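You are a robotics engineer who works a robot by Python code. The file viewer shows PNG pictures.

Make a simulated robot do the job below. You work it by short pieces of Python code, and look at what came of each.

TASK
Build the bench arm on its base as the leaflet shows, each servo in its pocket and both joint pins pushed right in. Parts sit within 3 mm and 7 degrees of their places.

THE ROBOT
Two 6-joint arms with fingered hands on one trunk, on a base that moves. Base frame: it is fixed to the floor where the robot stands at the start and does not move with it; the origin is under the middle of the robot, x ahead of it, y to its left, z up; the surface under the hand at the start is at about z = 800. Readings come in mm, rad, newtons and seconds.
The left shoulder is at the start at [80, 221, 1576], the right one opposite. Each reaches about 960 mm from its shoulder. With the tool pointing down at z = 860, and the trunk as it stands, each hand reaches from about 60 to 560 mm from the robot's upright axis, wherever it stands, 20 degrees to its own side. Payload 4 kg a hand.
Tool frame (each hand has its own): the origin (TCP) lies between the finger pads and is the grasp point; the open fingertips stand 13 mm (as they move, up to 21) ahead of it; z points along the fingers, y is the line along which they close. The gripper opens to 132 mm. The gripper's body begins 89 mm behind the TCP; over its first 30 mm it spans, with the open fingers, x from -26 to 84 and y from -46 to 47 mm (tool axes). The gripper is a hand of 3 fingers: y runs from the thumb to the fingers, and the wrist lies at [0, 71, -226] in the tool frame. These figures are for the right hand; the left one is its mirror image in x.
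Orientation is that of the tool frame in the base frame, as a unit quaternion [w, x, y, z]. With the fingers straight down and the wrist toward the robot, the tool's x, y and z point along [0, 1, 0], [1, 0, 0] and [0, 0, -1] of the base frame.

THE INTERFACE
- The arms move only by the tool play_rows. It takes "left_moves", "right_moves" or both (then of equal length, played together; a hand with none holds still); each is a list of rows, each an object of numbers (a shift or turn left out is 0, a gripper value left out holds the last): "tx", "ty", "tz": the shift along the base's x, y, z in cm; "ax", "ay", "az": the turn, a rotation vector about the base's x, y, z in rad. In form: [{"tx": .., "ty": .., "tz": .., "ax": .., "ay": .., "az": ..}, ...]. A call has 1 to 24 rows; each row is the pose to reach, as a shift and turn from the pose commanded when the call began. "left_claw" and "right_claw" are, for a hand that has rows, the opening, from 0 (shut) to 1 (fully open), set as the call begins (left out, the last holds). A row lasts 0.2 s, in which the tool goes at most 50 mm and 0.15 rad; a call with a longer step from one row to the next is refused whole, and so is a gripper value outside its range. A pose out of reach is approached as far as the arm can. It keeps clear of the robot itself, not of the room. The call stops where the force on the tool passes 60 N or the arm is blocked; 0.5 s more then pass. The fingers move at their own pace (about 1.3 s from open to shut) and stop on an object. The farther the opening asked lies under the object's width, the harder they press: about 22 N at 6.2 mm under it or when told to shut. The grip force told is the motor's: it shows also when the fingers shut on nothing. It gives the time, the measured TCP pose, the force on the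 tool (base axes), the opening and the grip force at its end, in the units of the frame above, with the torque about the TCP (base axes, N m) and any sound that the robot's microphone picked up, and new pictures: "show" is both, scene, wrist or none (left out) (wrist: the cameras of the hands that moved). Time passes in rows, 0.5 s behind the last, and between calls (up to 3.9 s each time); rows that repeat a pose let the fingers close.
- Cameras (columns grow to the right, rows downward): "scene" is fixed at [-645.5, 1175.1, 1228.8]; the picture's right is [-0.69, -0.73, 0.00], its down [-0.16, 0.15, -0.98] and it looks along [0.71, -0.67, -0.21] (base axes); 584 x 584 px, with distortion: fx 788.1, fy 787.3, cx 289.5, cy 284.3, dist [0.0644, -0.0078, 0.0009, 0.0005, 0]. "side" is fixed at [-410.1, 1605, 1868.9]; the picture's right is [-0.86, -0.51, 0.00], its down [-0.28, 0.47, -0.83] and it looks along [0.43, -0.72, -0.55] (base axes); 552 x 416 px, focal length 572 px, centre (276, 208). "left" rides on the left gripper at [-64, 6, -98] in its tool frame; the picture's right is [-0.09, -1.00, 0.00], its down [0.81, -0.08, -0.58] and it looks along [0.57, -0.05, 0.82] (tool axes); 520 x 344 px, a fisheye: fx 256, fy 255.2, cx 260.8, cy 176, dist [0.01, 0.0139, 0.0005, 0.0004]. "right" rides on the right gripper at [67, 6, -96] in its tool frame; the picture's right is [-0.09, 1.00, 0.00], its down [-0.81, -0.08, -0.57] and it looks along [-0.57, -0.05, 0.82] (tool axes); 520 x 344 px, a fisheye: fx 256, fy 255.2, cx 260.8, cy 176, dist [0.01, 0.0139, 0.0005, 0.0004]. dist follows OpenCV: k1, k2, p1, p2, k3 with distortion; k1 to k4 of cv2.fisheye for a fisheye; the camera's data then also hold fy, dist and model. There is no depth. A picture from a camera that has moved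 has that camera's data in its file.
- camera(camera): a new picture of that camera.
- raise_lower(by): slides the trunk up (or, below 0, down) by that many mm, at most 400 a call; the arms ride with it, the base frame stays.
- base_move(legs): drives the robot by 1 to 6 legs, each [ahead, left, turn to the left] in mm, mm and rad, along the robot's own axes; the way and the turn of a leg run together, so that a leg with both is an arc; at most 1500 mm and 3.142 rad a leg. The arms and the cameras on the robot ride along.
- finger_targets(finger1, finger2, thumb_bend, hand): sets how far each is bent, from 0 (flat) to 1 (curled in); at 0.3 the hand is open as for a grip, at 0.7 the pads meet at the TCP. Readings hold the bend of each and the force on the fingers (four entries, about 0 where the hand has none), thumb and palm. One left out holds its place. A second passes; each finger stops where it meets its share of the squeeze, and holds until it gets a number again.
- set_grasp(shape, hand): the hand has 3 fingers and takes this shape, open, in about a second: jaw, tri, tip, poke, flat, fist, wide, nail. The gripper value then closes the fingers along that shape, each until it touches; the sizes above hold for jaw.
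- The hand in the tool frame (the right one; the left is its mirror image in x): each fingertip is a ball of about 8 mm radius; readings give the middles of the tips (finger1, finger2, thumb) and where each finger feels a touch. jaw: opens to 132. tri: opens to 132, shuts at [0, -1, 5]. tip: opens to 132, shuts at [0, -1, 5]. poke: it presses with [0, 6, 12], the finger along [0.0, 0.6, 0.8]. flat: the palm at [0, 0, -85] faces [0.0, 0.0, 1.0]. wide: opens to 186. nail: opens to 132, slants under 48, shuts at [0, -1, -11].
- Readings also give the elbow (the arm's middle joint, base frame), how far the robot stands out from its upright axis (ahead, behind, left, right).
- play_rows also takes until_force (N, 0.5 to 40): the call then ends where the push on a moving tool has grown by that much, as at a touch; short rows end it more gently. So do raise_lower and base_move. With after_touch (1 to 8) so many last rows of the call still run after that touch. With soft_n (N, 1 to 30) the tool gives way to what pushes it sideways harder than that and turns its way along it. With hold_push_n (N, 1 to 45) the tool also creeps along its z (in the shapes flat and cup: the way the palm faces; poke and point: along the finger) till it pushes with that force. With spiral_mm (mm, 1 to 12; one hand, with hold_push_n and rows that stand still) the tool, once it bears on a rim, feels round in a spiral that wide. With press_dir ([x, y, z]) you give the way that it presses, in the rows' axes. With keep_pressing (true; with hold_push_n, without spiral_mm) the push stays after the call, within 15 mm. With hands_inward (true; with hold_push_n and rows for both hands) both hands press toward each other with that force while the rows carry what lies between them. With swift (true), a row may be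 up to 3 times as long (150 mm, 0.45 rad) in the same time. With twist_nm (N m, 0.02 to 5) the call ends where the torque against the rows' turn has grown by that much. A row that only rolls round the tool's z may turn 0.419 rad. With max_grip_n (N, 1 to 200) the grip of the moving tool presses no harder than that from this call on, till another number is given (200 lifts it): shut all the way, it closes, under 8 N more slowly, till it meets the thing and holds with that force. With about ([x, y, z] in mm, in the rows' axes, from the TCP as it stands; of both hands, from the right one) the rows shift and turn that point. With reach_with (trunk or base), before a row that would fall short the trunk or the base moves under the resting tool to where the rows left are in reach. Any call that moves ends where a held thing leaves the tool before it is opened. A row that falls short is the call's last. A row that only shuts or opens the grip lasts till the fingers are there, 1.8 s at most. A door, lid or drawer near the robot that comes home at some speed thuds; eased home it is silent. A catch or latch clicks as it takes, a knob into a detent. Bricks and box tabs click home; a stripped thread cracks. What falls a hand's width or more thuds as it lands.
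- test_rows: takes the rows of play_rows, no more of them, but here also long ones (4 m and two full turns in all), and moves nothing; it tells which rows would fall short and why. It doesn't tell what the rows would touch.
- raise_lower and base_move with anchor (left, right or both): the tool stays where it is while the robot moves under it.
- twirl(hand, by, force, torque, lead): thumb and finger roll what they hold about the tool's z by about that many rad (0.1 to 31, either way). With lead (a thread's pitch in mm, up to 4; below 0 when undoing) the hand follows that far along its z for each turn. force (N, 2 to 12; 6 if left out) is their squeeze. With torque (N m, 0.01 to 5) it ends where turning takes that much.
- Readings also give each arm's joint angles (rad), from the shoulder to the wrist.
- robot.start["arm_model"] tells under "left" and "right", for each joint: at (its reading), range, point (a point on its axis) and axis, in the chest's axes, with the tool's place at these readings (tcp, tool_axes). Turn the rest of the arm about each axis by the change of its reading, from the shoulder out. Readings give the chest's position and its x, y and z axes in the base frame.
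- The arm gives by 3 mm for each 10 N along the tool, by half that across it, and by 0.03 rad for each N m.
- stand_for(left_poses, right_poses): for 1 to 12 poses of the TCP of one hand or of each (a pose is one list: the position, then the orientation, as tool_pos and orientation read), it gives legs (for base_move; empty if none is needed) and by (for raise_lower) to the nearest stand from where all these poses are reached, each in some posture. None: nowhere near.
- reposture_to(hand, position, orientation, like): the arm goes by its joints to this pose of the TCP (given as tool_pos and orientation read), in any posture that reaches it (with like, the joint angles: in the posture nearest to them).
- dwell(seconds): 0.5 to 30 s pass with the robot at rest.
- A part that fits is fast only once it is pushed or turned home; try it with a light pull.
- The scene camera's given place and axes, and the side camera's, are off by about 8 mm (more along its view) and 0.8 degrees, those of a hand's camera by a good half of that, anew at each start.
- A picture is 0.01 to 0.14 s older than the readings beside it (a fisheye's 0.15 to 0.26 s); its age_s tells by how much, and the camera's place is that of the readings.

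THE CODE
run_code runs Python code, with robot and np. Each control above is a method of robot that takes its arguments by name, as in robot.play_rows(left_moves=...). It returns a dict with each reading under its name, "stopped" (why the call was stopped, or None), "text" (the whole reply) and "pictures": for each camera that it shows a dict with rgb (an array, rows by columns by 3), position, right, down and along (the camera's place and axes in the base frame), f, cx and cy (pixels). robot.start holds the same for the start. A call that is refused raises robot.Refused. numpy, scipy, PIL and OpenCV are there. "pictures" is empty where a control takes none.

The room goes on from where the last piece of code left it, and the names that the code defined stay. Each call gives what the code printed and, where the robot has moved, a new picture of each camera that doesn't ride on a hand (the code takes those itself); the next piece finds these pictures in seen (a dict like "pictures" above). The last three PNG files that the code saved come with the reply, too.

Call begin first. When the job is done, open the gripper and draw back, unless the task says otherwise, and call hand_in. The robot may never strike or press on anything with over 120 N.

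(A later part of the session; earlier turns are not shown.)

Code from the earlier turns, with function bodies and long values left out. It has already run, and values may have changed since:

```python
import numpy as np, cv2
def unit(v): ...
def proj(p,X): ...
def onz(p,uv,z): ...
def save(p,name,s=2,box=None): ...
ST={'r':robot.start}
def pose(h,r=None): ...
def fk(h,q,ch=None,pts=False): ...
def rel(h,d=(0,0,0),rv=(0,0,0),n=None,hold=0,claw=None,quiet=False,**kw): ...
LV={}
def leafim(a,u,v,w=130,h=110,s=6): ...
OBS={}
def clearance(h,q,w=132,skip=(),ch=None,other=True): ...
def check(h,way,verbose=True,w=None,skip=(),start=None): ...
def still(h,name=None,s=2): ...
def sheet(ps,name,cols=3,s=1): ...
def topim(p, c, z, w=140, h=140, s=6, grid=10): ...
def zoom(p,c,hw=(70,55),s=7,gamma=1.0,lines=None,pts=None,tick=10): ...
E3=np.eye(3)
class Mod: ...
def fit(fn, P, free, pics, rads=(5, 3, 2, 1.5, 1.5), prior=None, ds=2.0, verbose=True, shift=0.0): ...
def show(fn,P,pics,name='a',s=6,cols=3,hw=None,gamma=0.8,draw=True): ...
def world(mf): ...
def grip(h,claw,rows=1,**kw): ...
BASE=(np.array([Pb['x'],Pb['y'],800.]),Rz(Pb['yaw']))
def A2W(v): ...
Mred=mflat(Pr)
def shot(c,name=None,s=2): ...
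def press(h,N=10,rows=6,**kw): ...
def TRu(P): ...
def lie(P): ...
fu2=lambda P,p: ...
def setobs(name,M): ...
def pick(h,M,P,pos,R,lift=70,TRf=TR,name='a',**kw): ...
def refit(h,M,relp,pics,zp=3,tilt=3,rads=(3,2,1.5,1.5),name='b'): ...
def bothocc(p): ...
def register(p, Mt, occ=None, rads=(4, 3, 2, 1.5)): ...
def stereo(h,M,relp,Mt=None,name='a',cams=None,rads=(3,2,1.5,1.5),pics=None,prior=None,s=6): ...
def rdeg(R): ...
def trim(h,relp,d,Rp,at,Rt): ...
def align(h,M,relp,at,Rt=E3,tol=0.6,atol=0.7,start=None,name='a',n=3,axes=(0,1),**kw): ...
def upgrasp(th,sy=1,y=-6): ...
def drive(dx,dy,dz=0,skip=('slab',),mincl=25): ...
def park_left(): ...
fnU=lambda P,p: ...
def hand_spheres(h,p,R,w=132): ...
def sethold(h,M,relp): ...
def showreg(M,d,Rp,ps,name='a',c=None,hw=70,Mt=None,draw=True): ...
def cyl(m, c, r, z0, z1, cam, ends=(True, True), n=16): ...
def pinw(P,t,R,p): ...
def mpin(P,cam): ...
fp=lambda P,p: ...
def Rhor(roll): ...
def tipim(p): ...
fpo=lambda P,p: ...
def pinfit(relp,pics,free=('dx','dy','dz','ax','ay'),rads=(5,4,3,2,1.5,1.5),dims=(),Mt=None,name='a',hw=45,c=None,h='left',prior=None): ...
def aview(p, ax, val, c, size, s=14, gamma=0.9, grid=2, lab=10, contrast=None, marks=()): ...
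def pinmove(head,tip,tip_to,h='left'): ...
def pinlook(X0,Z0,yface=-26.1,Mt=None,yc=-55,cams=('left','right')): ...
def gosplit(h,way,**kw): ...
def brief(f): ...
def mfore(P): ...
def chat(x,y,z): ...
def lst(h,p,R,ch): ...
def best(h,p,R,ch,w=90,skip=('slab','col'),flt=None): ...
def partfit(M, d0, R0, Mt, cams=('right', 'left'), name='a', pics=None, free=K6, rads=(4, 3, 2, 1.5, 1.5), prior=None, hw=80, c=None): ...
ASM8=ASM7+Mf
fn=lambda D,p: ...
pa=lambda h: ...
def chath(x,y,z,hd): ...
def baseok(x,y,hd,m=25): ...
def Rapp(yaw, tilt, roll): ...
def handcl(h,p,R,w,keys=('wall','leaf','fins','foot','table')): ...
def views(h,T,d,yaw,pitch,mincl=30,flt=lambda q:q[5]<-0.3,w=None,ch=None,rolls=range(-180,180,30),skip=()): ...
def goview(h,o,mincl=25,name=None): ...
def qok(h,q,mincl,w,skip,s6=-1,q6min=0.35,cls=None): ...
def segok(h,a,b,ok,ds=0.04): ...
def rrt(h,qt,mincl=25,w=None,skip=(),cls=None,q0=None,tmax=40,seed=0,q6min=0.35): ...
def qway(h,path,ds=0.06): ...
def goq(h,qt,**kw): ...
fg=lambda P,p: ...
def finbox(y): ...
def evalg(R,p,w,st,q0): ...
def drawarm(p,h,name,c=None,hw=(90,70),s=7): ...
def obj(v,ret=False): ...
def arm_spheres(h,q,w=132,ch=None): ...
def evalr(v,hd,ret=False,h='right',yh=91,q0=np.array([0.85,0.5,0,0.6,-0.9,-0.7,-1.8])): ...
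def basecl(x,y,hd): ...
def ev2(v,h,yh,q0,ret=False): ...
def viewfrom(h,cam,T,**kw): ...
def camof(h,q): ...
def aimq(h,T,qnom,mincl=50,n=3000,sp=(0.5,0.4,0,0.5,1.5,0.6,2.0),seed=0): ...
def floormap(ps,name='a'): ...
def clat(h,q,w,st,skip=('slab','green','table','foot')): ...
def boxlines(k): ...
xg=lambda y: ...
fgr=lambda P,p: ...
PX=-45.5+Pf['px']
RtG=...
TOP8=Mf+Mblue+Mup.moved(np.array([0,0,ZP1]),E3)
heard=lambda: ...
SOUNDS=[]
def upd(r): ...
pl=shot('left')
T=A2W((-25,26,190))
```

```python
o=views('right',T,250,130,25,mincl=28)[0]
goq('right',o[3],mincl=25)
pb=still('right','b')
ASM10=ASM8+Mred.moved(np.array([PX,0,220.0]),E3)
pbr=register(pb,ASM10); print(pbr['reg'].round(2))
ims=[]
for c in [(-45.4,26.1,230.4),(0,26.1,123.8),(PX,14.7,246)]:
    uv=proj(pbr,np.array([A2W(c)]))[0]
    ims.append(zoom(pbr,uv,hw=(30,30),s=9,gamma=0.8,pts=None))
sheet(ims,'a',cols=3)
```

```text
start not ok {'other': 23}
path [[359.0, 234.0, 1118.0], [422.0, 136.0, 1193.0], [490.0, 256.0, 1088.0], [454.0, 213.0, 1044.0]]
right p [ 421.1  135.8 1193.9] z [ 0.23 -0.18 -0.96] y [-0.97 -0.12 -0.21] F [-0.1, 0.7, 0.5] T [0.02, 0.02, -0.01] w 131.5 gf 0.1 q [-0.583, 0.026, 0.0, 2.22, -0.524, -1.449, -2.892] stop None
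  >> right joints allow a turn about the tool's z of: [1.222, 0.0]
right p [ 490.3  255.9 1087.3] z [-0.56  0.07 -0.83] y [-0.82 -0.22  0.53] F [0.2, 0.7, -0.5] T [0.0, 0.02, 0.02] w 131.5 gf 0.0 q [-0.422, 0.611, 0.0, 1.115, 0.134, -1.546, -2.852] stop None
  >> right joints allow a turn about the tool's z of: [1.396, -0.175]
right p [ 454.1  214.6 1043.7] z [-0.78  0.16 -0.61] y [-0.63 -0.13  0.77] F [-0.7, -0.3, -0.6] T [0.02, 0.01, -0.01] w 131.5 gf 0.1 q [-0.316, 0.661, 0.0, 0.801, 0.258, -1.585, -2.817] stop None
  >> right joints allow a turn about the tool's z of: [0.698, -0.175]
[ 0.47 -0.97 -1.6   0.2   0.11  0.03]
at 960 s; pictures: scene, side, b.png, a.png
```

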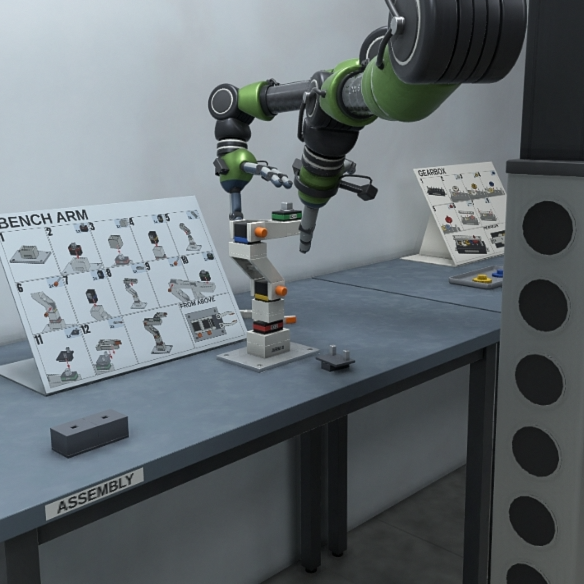

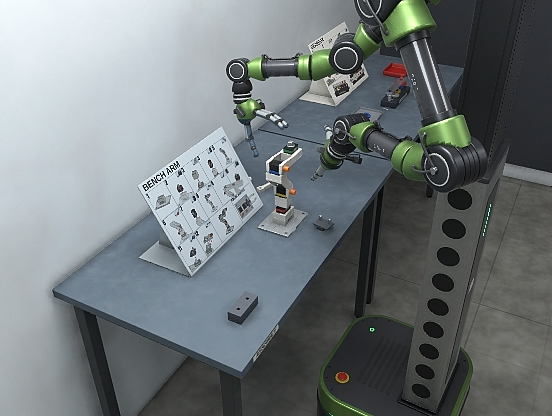

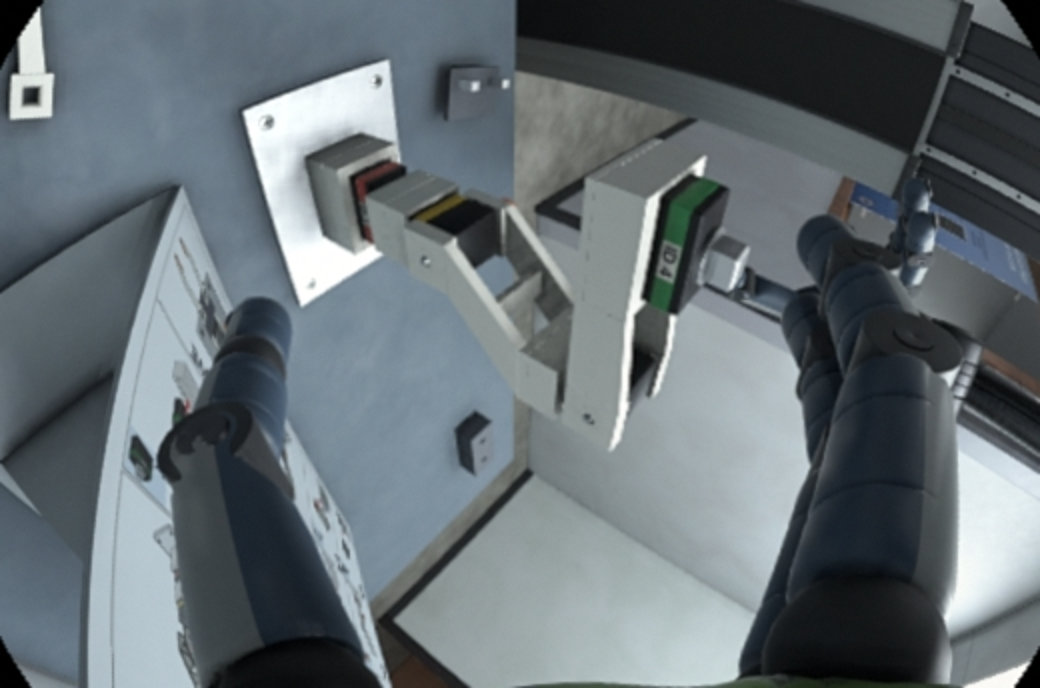

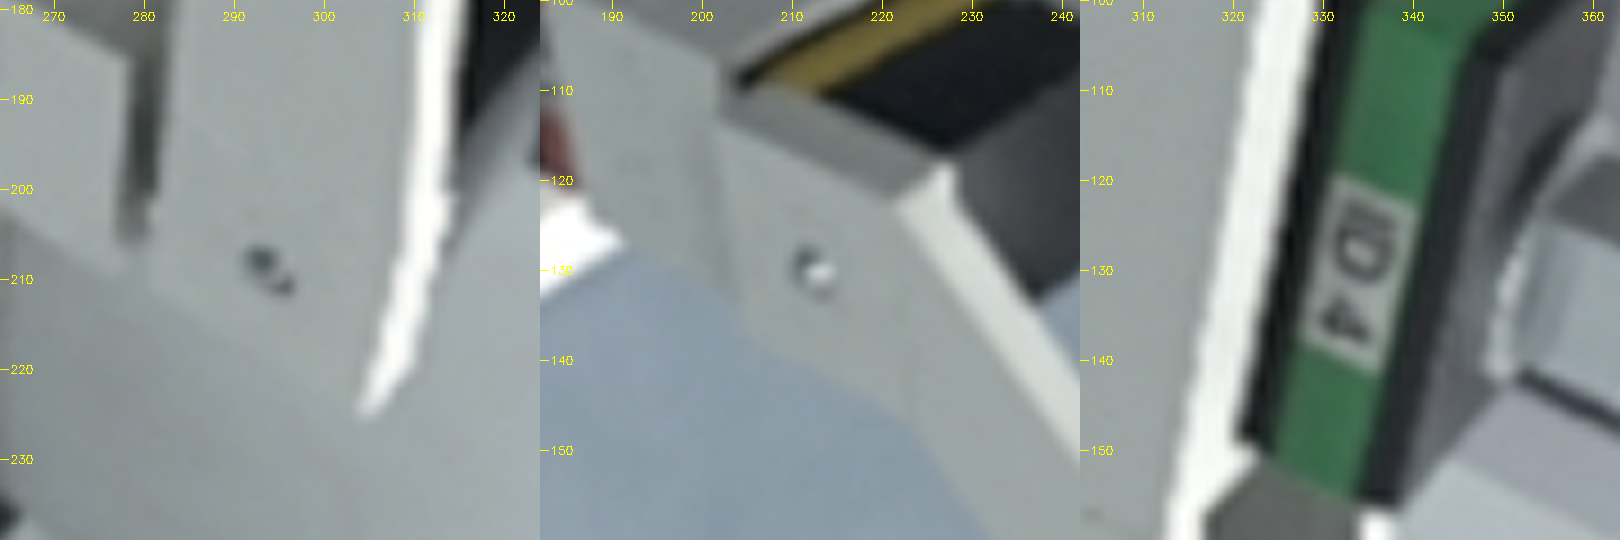

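```python
ims=[leafim(LV[k],u,v,w=150,h=100,s=5) for k,u,v in [((215,140),215,140),((345,140),350,140)]]
sheet(ims,'a',cols=2)
ims=[leafim(LV[k],u,v,w=150,h=100,s=5) for k,u,v in [((85,80),90,52),((235,80),235,52),((355,80),350,52)]]
sheet(ims,'b',cols=2)
```

```text
at 960 s; pictures: a.png, b.png
```

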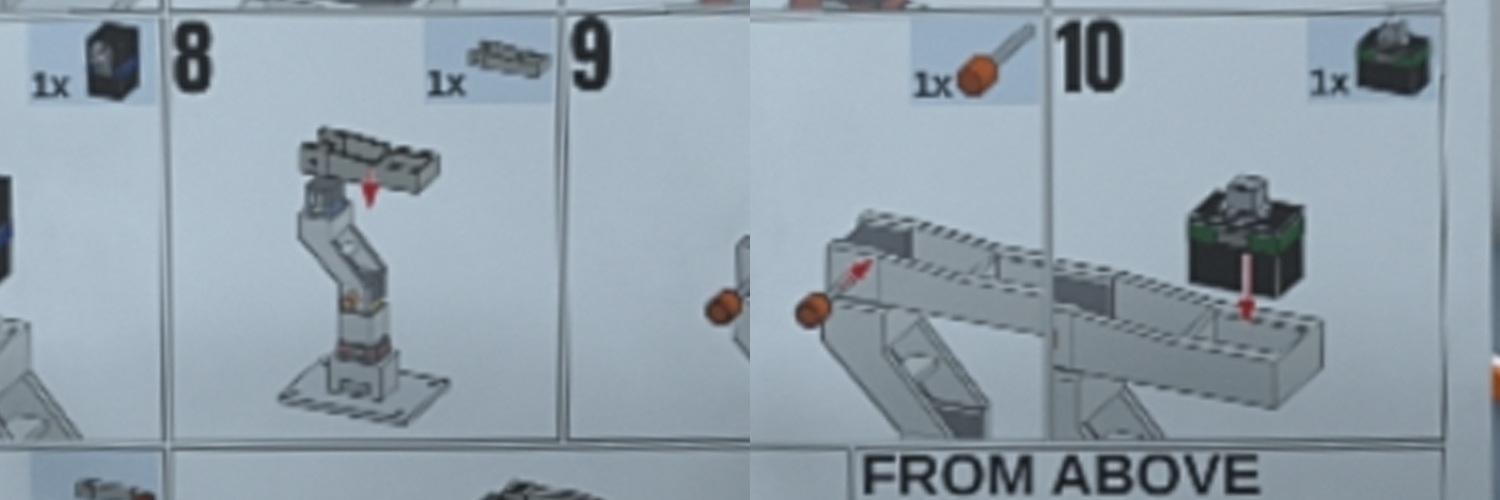

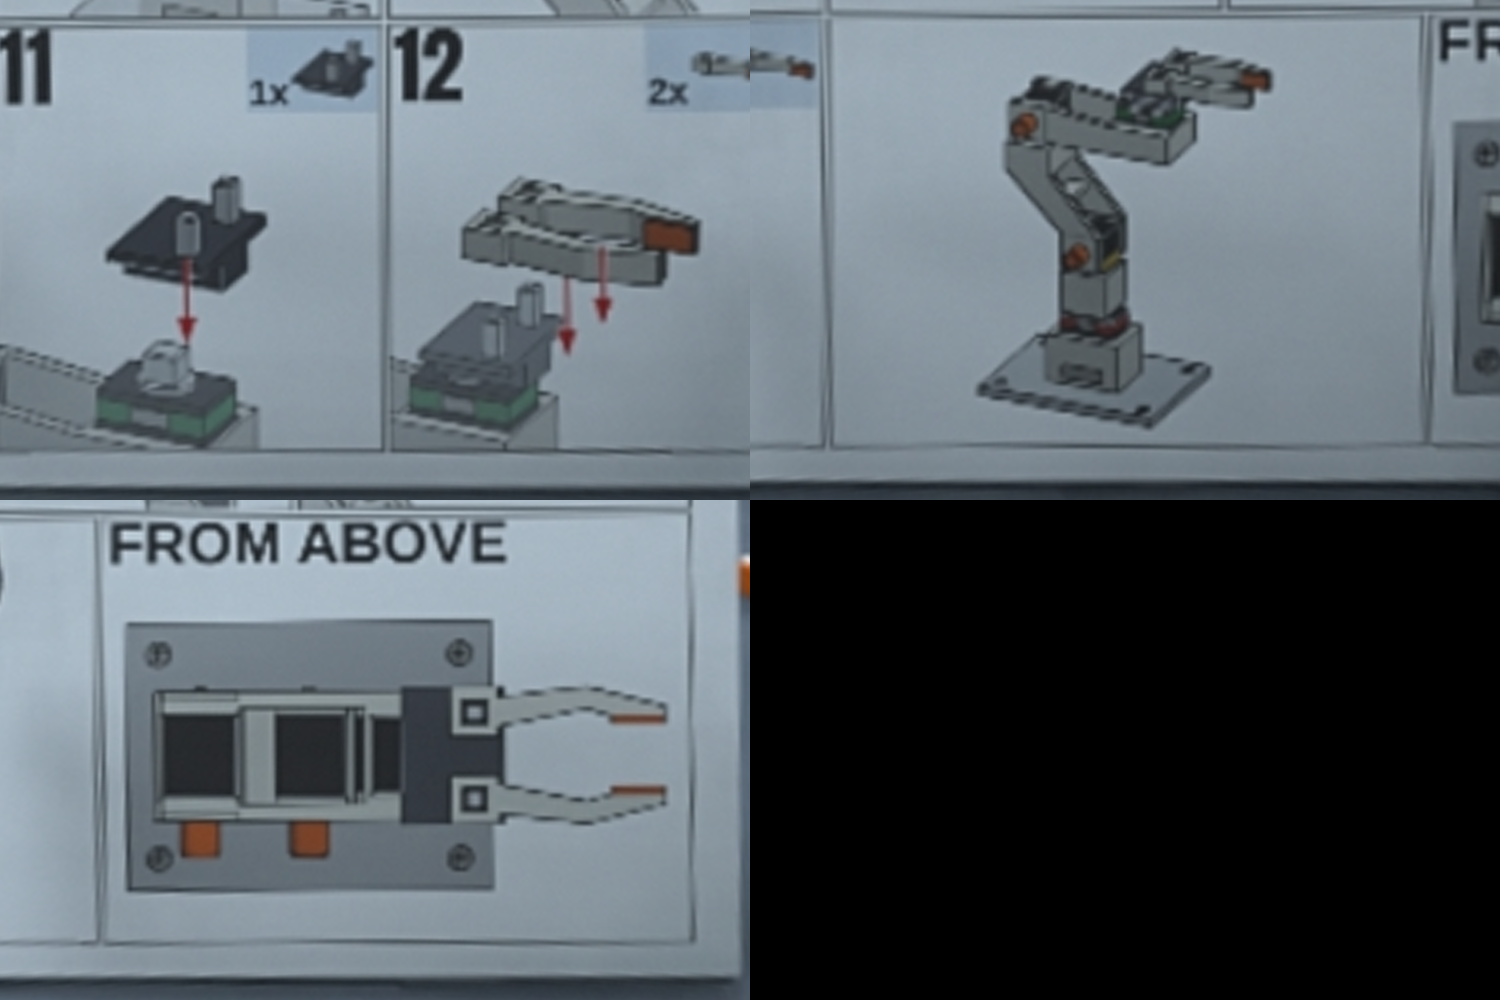

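```python
_shot1=shot
T=np.array([570,115,806.])
JS=[]
for yaw,pitch,d in [(60,80,230),(90,50,220),(20,50,220)]:
    o=views('right',T,d,yaw,pitch,mincl=28,skip=())
    print(yaw,pitch,d,[(round(x[0],1),x[1],np.round(x[2][0]).tolist(),np.round(x[3],2).tolist(),x[4],round(x[5])) for x in o[:2]])
    if o:
        goq('right',o[0][3],mincl=22); JS.append(still('right'))
sheet(JS,'a',cols=2,s=1.5)
```

```text
60 80 230 [(2.6, -30, [557.0, 89.0, 914.0], [-0.42, 0.42, 0.0, 0.82, -0.88, -0.79, -2.47], 'slab', 40), (4.8, -150, [570.0, 100.0, 916.0], [0.06, 0.37, 0.0, 0.79, 1.05, -1.34, 0.27], 'slab', 42)]
path [[449.0, 212.0, 1046.0], [639.0, 22.0, 1022.0], [557.0, 89.0, 914.0]]
right p [ 639.7   21.6 1022.9] z [ 0.09 -0.55 -0.83] y [-0.99 -0.09 -0.04] F [-0.1, -0.3, 0.0] T [-0.03, -0.02, 0.01] w 131.5 gf 0.1 q [-0.286, 0.51, 0.0, 0.977, -0.778, -0.894, -2.836] stop None
  >> right joints allow a turn about the tool's z of: [0.873, 0.0]
right p [555.8  88.1 913. ] z [ 0.08 -0.45 -0.89] y [-1.   -0.07 -0.05] F [0.0, -0.1, 0.6] T [-0.01, -0.03, -0.03] w 131.5 gf 0.1 q [-0.419, 0.393, 0.0, 0.869, -0.876, -0.803, -2.477] stop None
  >> right joints allow a turn about the tool's z of: [0.698, -0.175]
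90 50 220 []
20 50 220 []
at 967 s; pictures: scene, side, a.png
```

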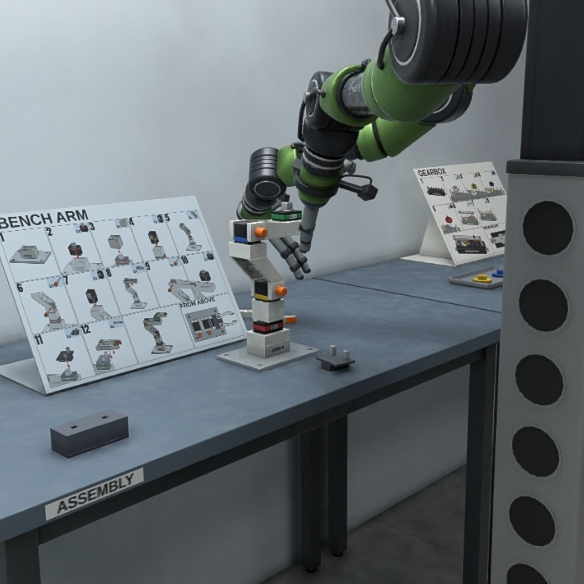

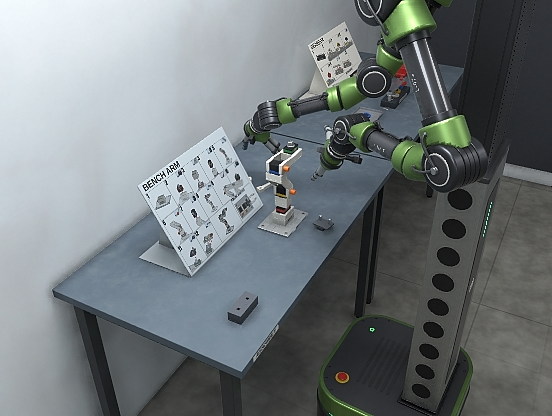

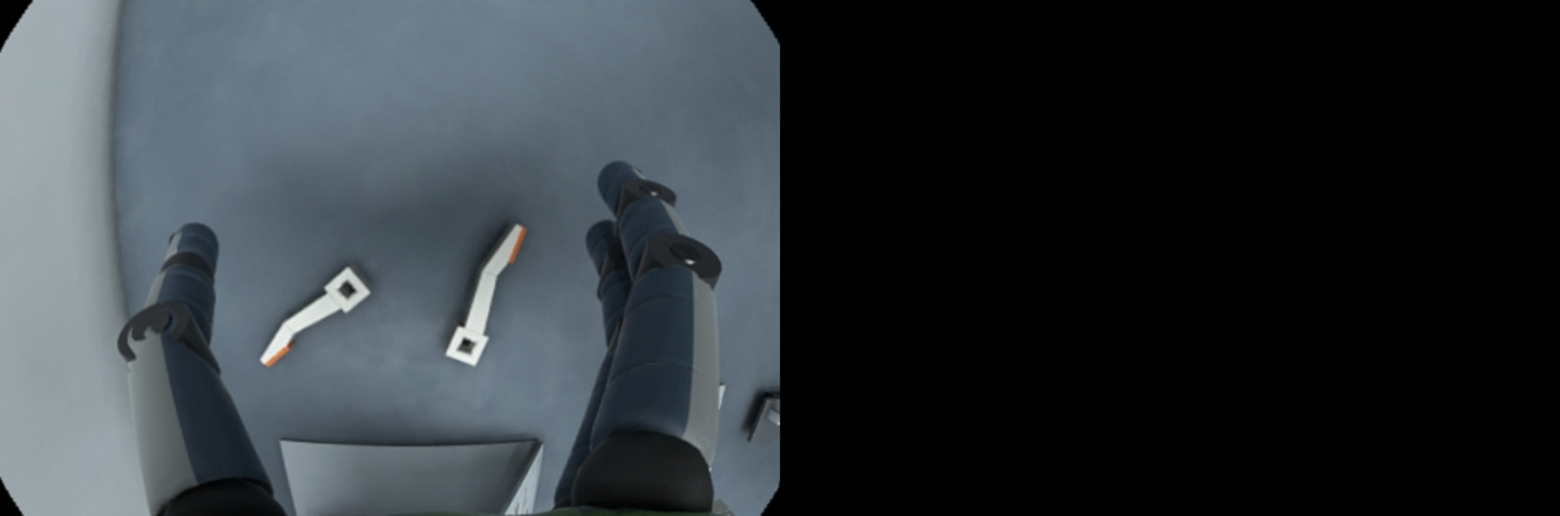

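```python
for yaw,pitch,d in [(90,50,280),(20,55,270)]:
    o=views('right',T,d,yaw,pitch,mincl=25,skip=())
    print(yaw,pitch,d,[(round(x[0],1),x[1],np.round(x[2][0]).tolist(),np.round(x[3],2).tolist(),x[4],round(x[5])) for x in o[:2]])
    if o:
        goq('right',o[0][3],mincl=22); JS.append(still('right'))
save(topim(JS[0],(575,125),813,w=220,h=220,s=6),'a',s=1)
sheet([zoom(p,proj(p,np.array([[575,125,806.]]))[0],hw=(110,70),s=5,gamma=0.9,tick=20) for p in JS[1:]],'b',cols=1)
```

```text
90 50 280 [(1.8, 30, [562.0, 6.0, 925.0], [-0.02, 0.55, 0.0, 0.76, -0.11, -0.96, -2.73], 'slab', 37), (7.4, -30, [572.0, 4.0, 923.0], [0.1, 0.2, 0.0, 1.16, 0.93, -0.65, 1.97], 'slab', 34)]
path [[553.0, 88.0, 915.0], [562.0, 6.0, 925.0]]
right p [562.5   7.3 924.7] z [-0.29  0.15 -0.95] y [-0.9   0.29  0.32] F [0.3, 0.4, -0.3] T [0.01, -0.01, -0.02] w 131.5 gf 0.1 q [-0.021, 0.531, 0.0, 0.803, -0.099, -0.969, -2.74] stop None
  >> right joints allow a turn about the tool's z of: [0.698, -0.175]
20 55 270 [(3.0, 60, [484.0, 94.0, 929.0], [-0.09, 0.33, 0.0, 1.1, -0.04, -1.66, -1.11], 'slab', 26), (3.1, 30, [481.0, 91.0, 926.0], [-0.23, 0.32, 0.0, 1.14, -0.38, -1.58, -1.34], 'slab', 39)]
path [[560.0, 4.0, 927.0], [484.0, 94.0, 929.0]]
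right p [484.5  93.9 928.5] z [ 0.06  0.55 -0.83] y [0.42 0.75 0.52] F [-0.4, -0.3, 0.2] T [0.03, 0.0, -0.05] w 131.5 gf 0.0 q [-0.082, 0.309, 0.0, 1.127, -0.04, -1.667, -1.107] stop None
  >> right joints allow a turn about the tool's z of: [4.189, -1.745]
at 978 s; pictures: scene, side, a.png, b.png
```

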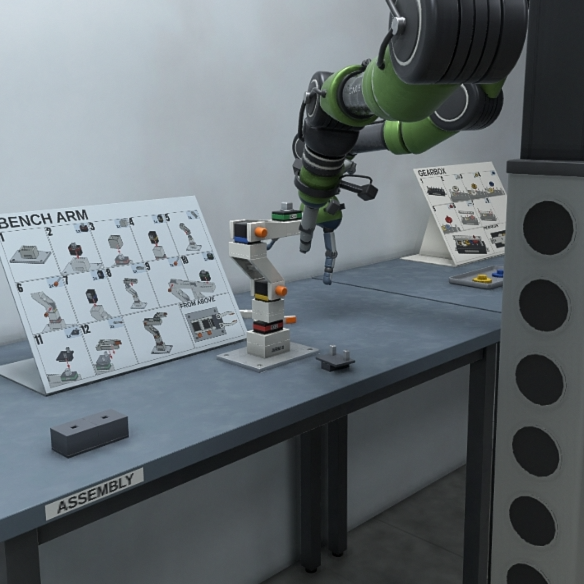

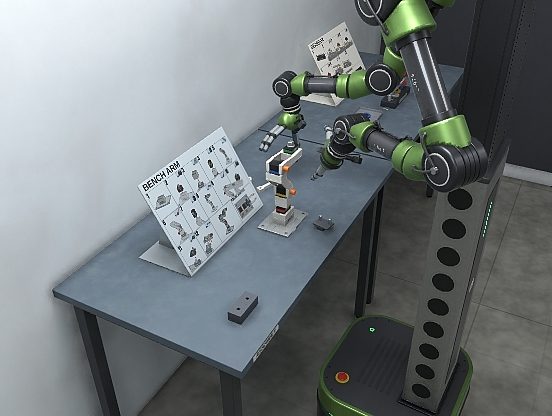

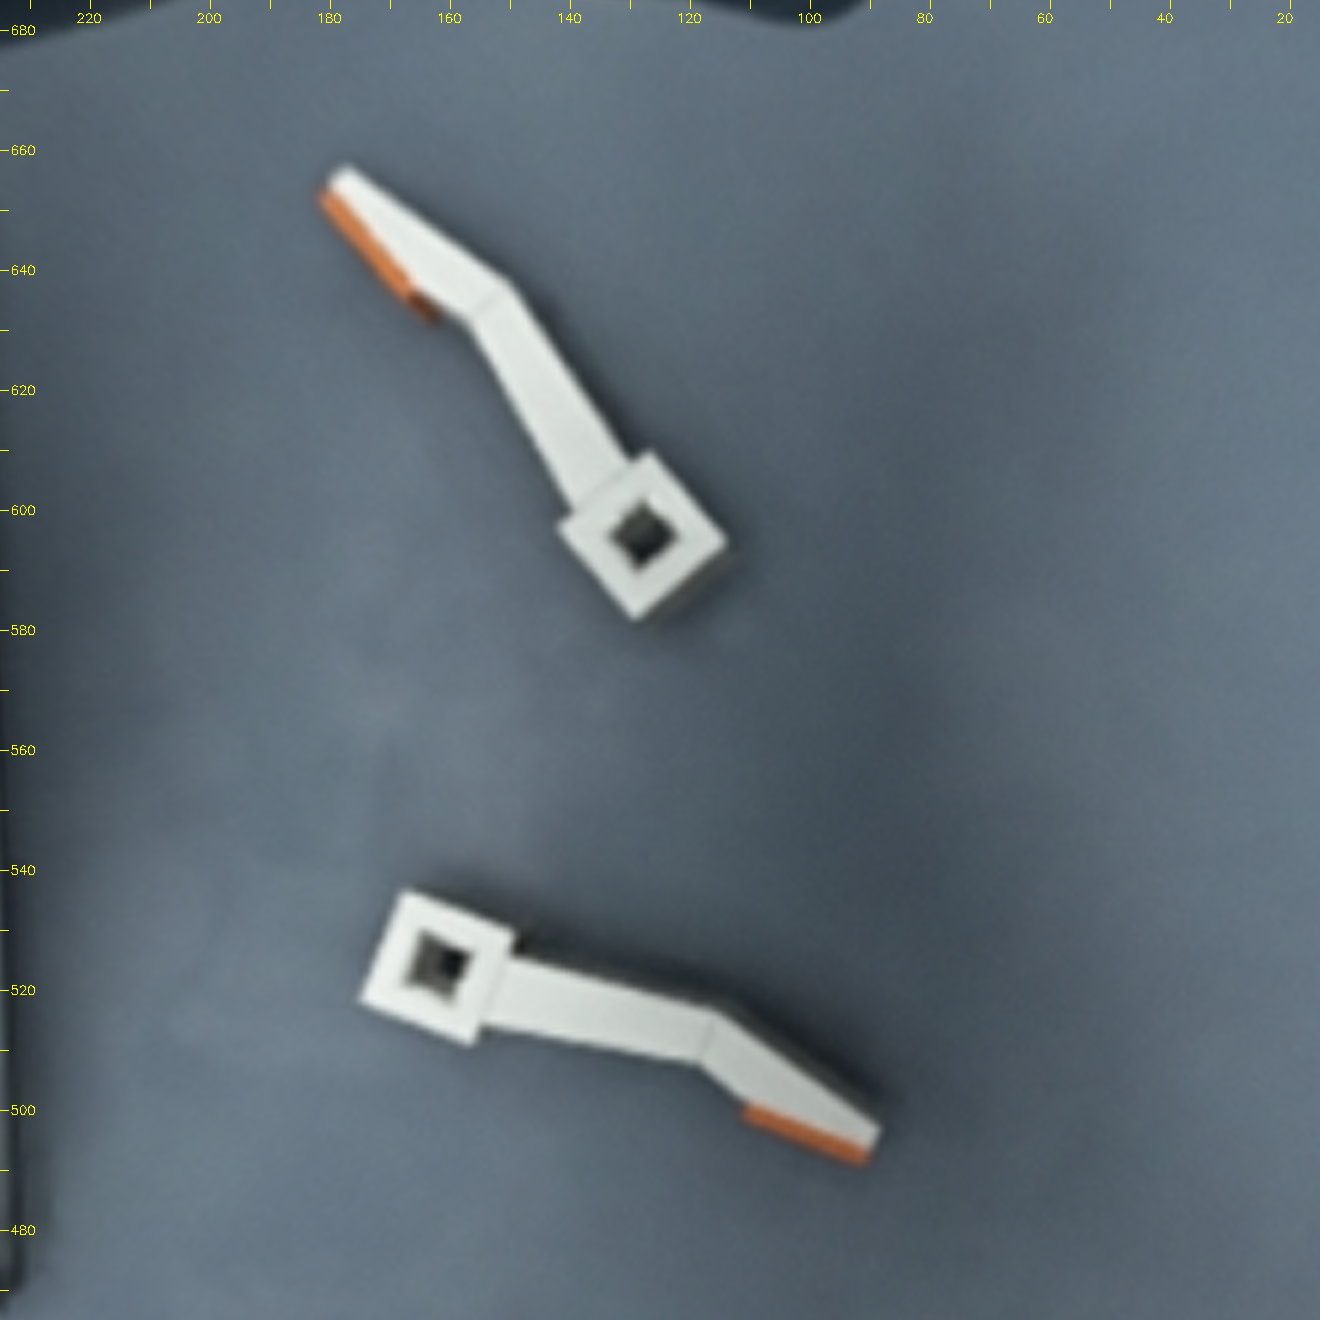

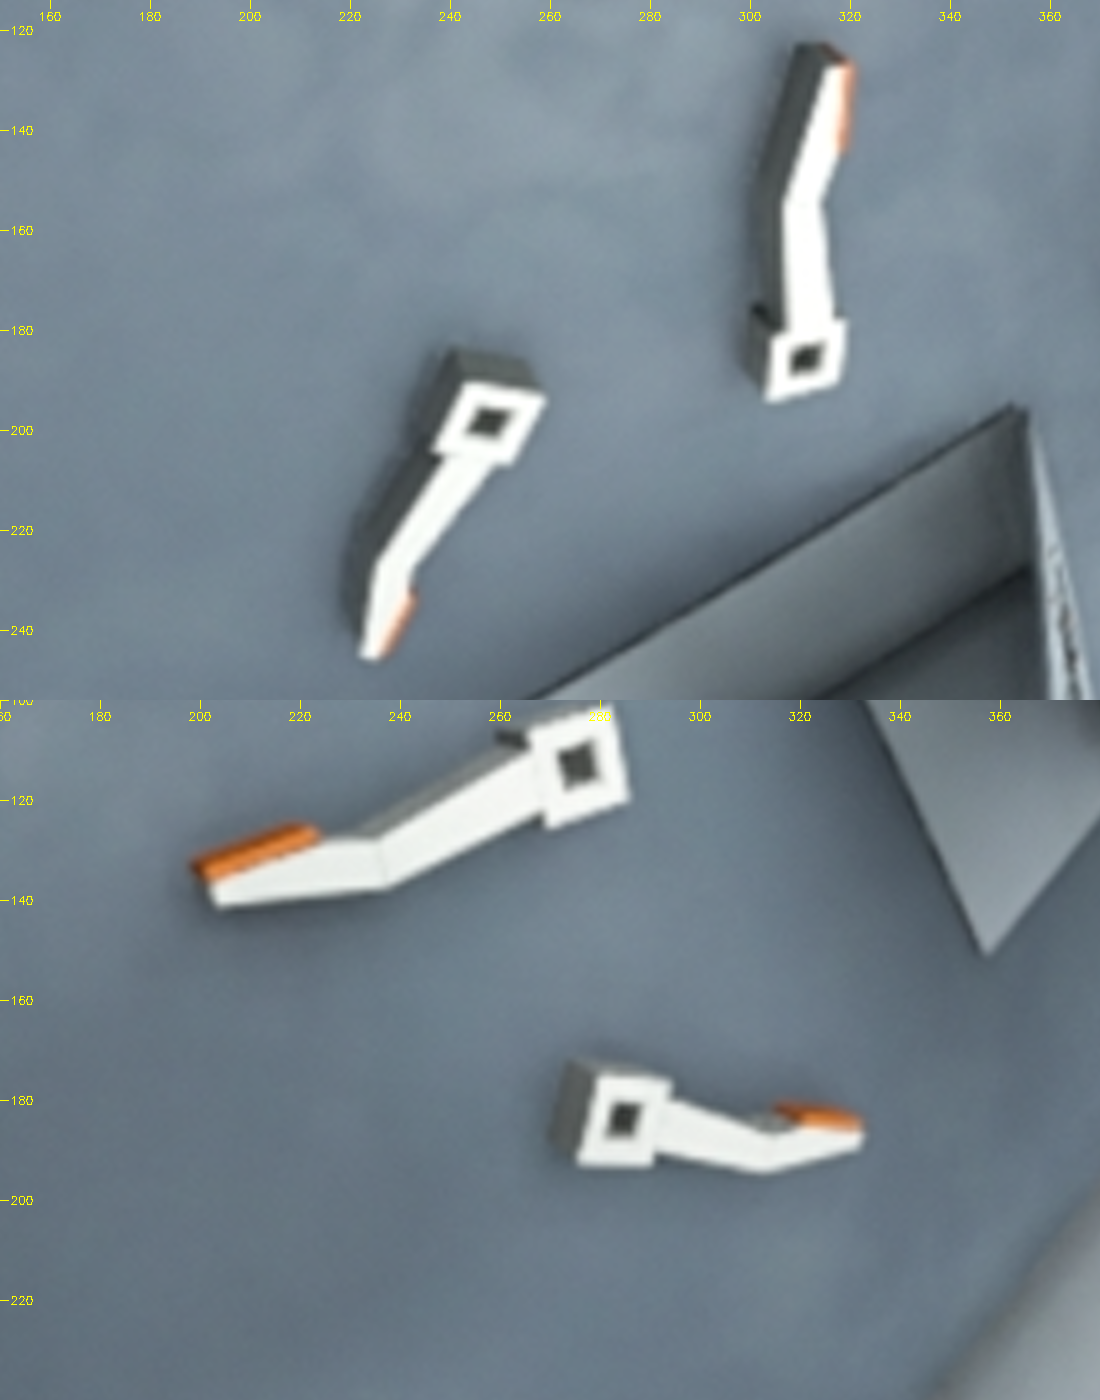

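```python
T=np.array([238,235,815.])
KS=[]
for yaw,pitch,d in [(-60,75,220),(-80,35,240),(-20,40,240)]:
    o=views('left',T,d,yaw,pitch,mincl=25,skip=('slab',))
    print(yaw,pitch,d,[(round(x[0],1),x[1],np.round(x[2][0]).tolist(),np.round(x[3],2).tolist(),x[4],round(x[5])) for x in o[:2]])
    if o:
        goq('left',o[0][3],mincl=22,skip=('slab',),cls={'col':15}); KS.append(still('left'))
sheet([zoom(p,proj(p,T[None])[0],hw=(55,50),s=7,gamma=0.7,tick=20) for p in KS],'a',cols=2)
```

```text
-60 75 220 [(3.6, 150, [226.0, 260.0, 912.0], [-0.03, -0.57, 0.0, 1.66, 1.18, -1.23, 0.18], 'head1', 38), (4.3, 60, [223.0, 259.0, 912.0], [-1.27, -0.41, 0.0, 1.7, -1.05, -1.05, -2.17], 'base', 55)]
path [[236.0, 265.0, 1078.0], [226.0, 260.0, 912.0]]
left p [225.2 260.5 909.5] z [ 0.6  -0.45 -0.66] y [ 0.56  0.82 -0.05] F [0.1, 0.1, -0.1] T [-0.01, 0.0, 0.01] w 132.3 gf 0.0 q [-0.044, -0.579, 0.0, 1.669, 1.183, -1.222, 0.182] stop None
  >> left joints allow a turn about the tool's z of: [4.538, -1.222]
-80 35 240 [(2.7, 30, [219.0, 332.0, 883.0], [-0.02, -0.67, 0.0, 1.67, 1.86, -0.41, 1.31], 'head1', 32)]
path [[223.0, 259.0, 912.0], [219.0, 332.0, 883.0]]
left p [219.4 332.9 884.4] z [ 0.34 -0.33 -0.88] y [-0.88  0.23 -0.42] F [0.4, 0.4, 0.2] T [0.0, 0.02, 0.02] w 132.3 gf 0.1 q [-0.061, -0.682, 0.0, 1.689, 1.887, -0.368, 1.3] stop None
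  >> left joints allow a turn about the tool's z of: [0.349, 0.0]
-20 40 240 []
at 988 s; pictures: scene, side, a.png
```

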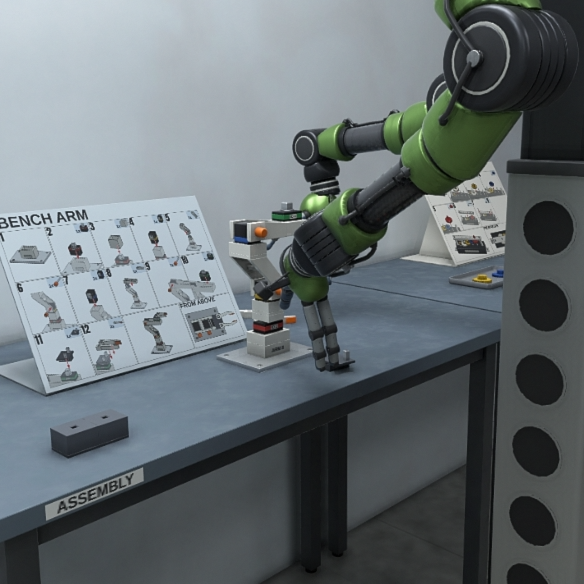

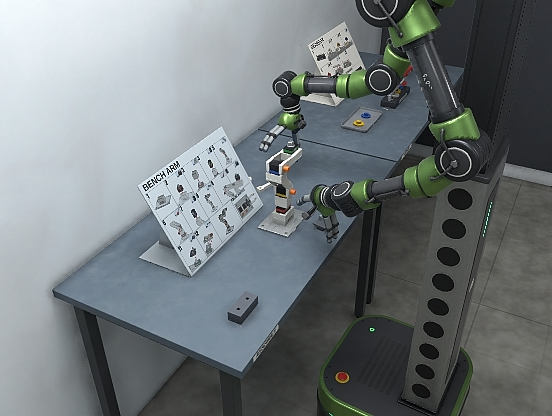

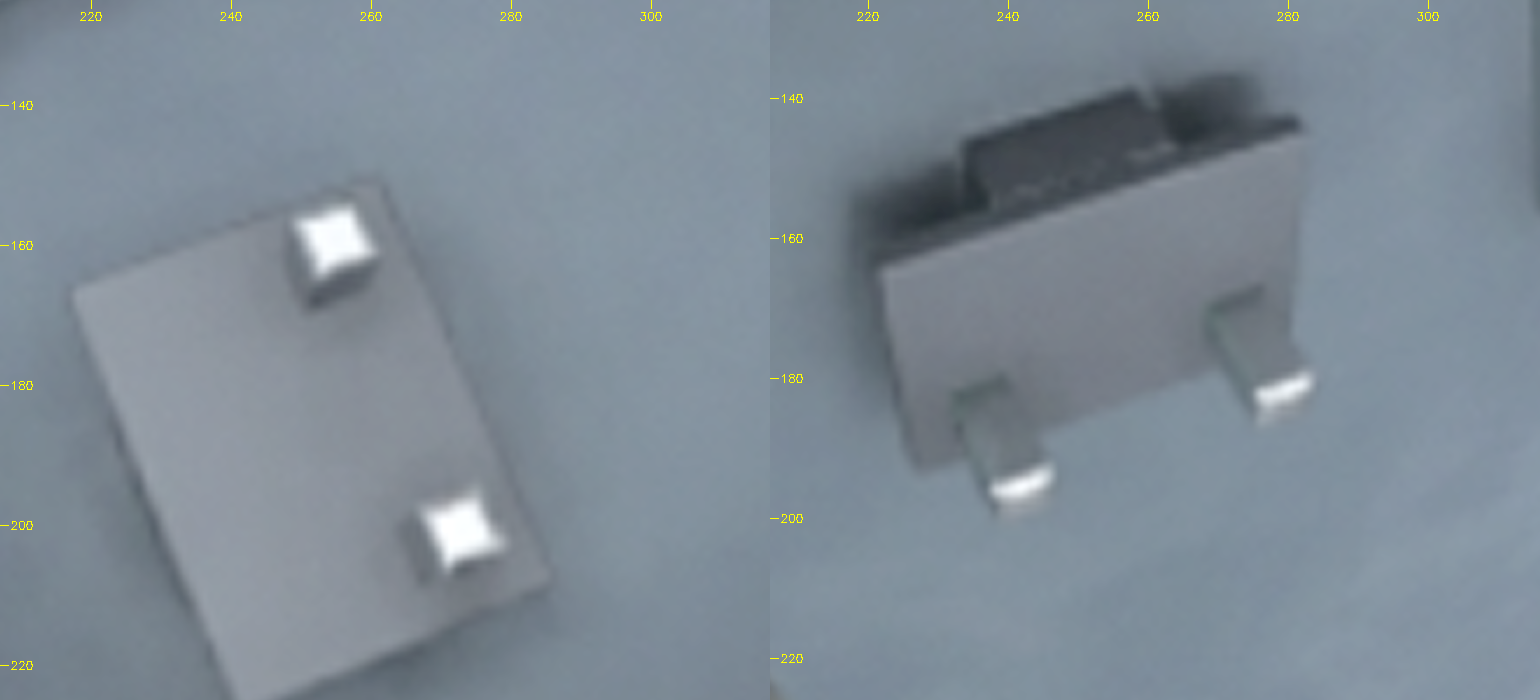

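```python
def mgp(P):
    m=Mod()
    m.box(P['x0'],P['x1'],-P['w'],P['w'],P['z0'],P['z1'])
    m.box(P['k0'],P['k1'],-P['kw'],P['kw'],0,P['z0'],top=False)
    for g in (1,-1):
        s=P['ps']; m.box(P['pX']-s,P['pX']+s,g*P['pY']-s,g*P['pY']+s,P['z1'],P['pz'])
    return m
p=KS[0]
c=[onz(p,np.array([uv],float),816)[0] for uv in [(217.5,166.5),(261,150.5),(285.5,207)]]
print(np.round(c,1))
ex=unit(c[1]-c[0]); ey=unit(c[2]-c[1]); print(np.linalg.norm(c[1]-c[0]),np.linalg.norm(c[2]-c[1]),np.degrees(np.arctan2(ex[1],ex[0])))
ctr=(c[0]+c[2])/2-8.2*ex
Pk=dict(x=ctr[0],y=ctr[1],z=800,yaw=np.degrees(np.arctan2(ex[1],ex[0])),rx=0,ry=0,x0=-12.4,x1=28.8,w=27.8,z0=13,z1=16,k0=-12.4,k1=26,kw=12,pX=17,pY=17.6,ps=3.5,pz=32)
fk_=world(mgp)
show(fk_,Pk,KS,'a',cols=2,s=9,gamma=0.7)
```

```text
[[262.9 264.9 816. ]
 [257.5 224.9 816. ]
 [204.6 232.2 816. ]]
40.309309975609075 53.41766310686745 -97.7372191143407
at 988 s; pictures: a.png
```

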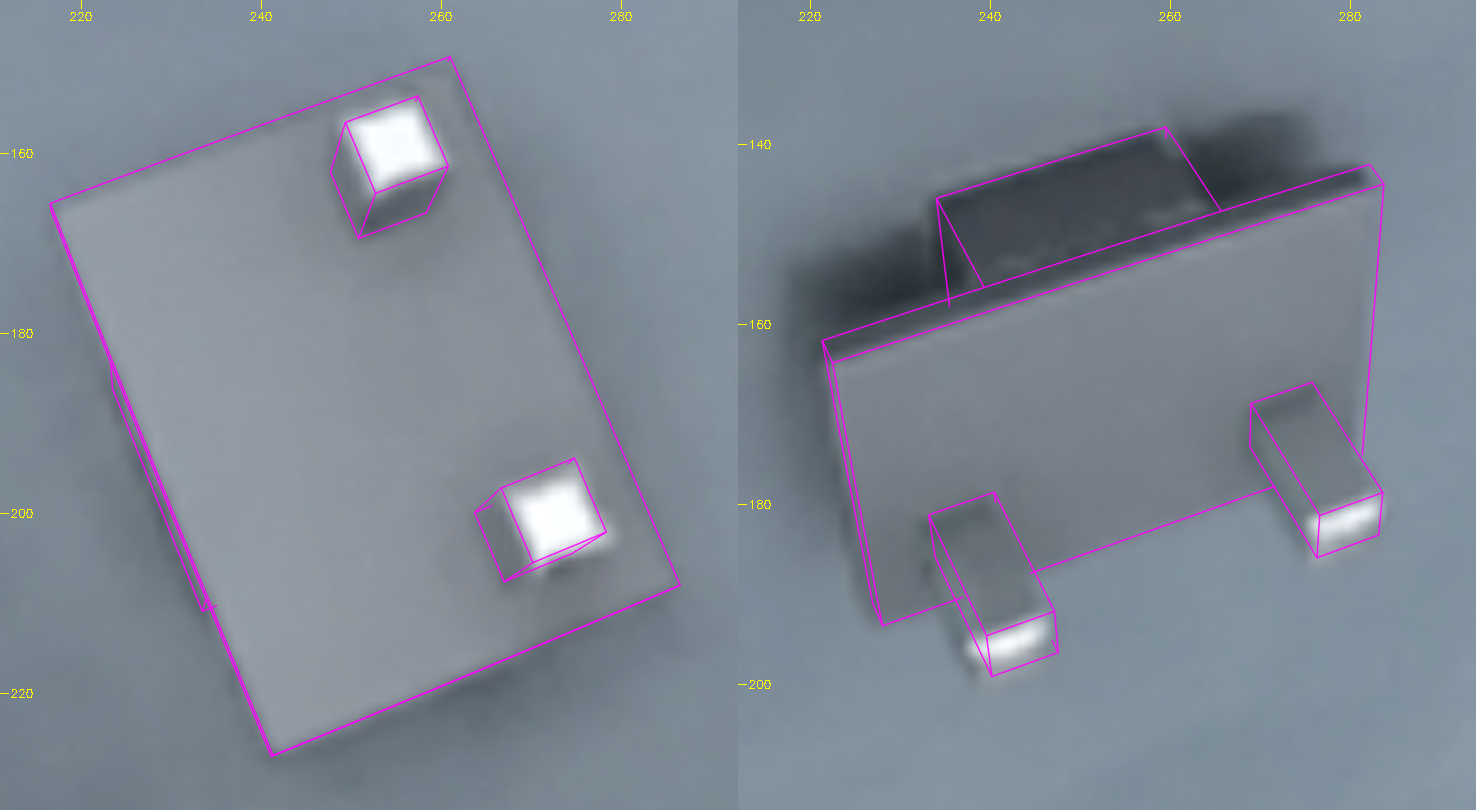

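```python
Pk=fit(fk_,Pk,('x','y','yaw','x1','w','z0','z1','k0','kw','pX','pY','ps','pz'),KS,rads=(3,2,1.5,1.5),shift=0.7,ds=1.0)
show(fk_,Pk,KS,'a',cols=2,s=9,gamma=0.7)
p,R=pose('left'); way=[(p+[-15,70,70],R)]
print(check('left',way))
```

```text
x=234.01(0.4) y=257.84(0.5) yaw=-97.38(0.2) x1=27.92(0.2) w=27.27(0.1) z0=16.62(0.3) z1=16.65(0.3) k0=-11.55(0.2) kw=11.78(0.2) pX=16.37(0.2) pY=17.64(0.1) ps=3.48(0.1) pz=32.75(0.5) | n 949 med 0.19
check left err 0.0 margin 0.42 q [ 0.94 -0.73  0.    1.94  1.23 -1.26  1.53] {'table': 51, 'base': 46, 'slab': 0, 'col': -103, 'fork': 49, 'box': 55, 'strut': 48, 'head1': 43, 'blueA': 60, 'head2': 59}
(5.7191136114286175e-08, 0.4174562643735633, array([ 0.94, -0.73,  0.  ,  1.94,  1.23, -1.26,  1.53]))
at 988 s; pictures: a.png
```

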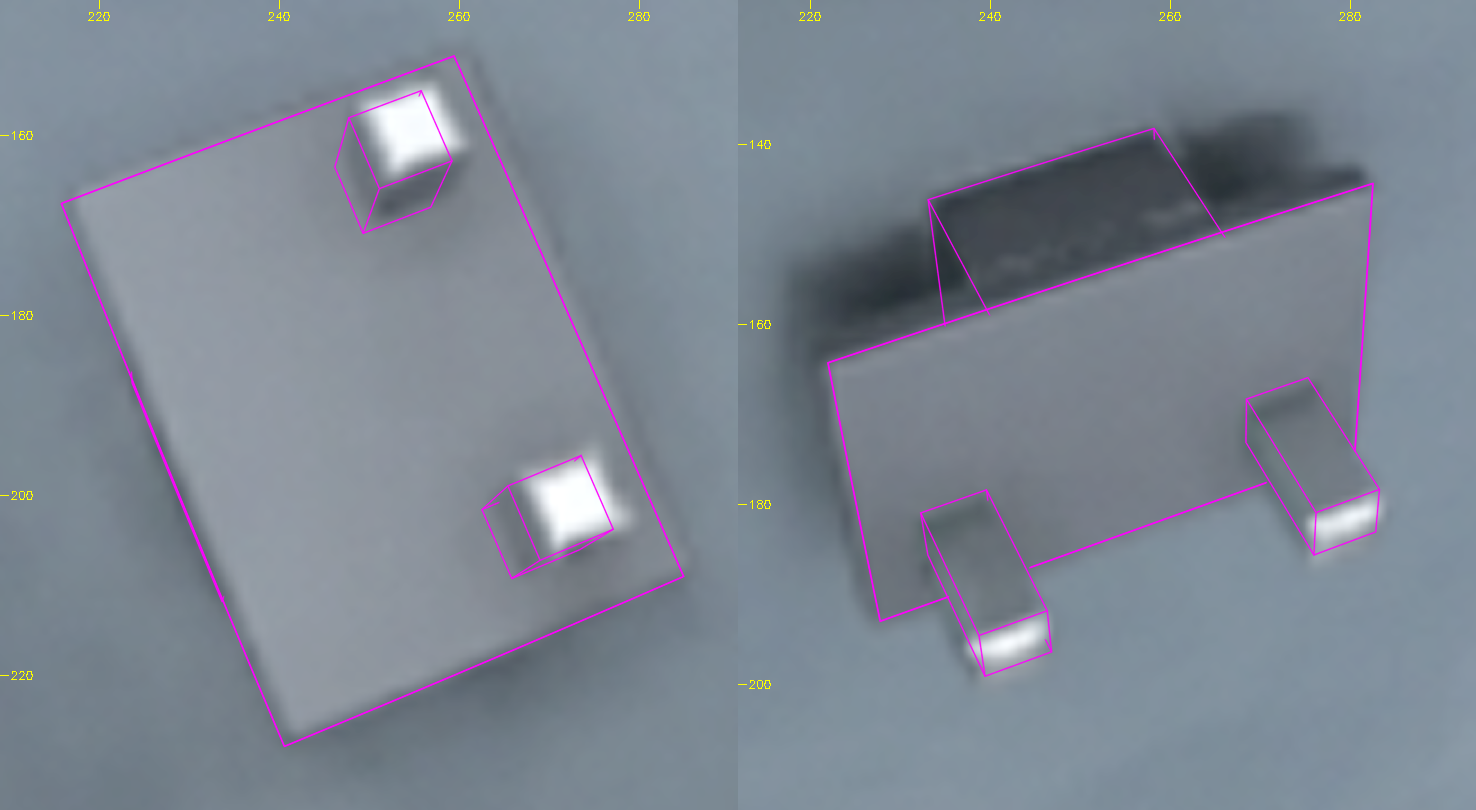

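```python
Pk['z0']=Pk['z1']-3.3
qLp=np.array([0.3,-0.3,0,2.1,0.4,-1.2,0.3]); print(fk('left',qLp)[0],{k:round(v) for k,v in clearance('left',qLp,132).items() if v<90})
goq('left',qLp,mincl=25,skip=('slab',),cls={'col':15},q6min=0.33)
```

```text
[ 468.83  518.72 1128.88] {'col': 46}
path [[217.0, 331.0, 886.0], [268.0, 441.0, 897.0], [499.0, 536.0, 1285.0], [469.0, 519.0, 1129.0]]
left p [267.6 440.  897. ] z [ 0.51  0.25 -0.82] y [-0.63  0.77 -0.15] F [-0.7, -0.2, 0.4] T [-0.02, 0.01, -0.03] w 132.3 gf 0.0 q [0.145, -0.649, 0.0, 1.747, 1.25, -0.447, 0.941] stop None
  >> left joints allow a turn about the tool's z of: [5.76, -0.175]
left p [ 500.2  537.4 1286.5] z [0.86 0.45 0.22] y [-0.46  0.54  0.7 ] F [-0.4, 0.8, -0.9] T [0.01, 0.02, -0.02] w 132.3 gf 0.1 q [0.192, -0.316, 0.0, 2.203, 0.321, -0.63, 0.463] stop None
  >> left joints allow a turn about the tool's z of: [3.84, -1.745]
left p [ 469.   518.4 1125.2] z [ 0.91  0.26 -0.31] y [0.1  0.61 0.79] F [-0.6, 0.1, 0.8] T [-0.02, 0.02, 0.0] w 132.3 gf 0.1 q [0.298, -0.316, 0.0, 2.108, 0.407, -1.187, 0.298] stop None
  >> left joints allow a turn about the tool's z of: [3.665, -2.094]
at 997 s; pictures: scene, side
```

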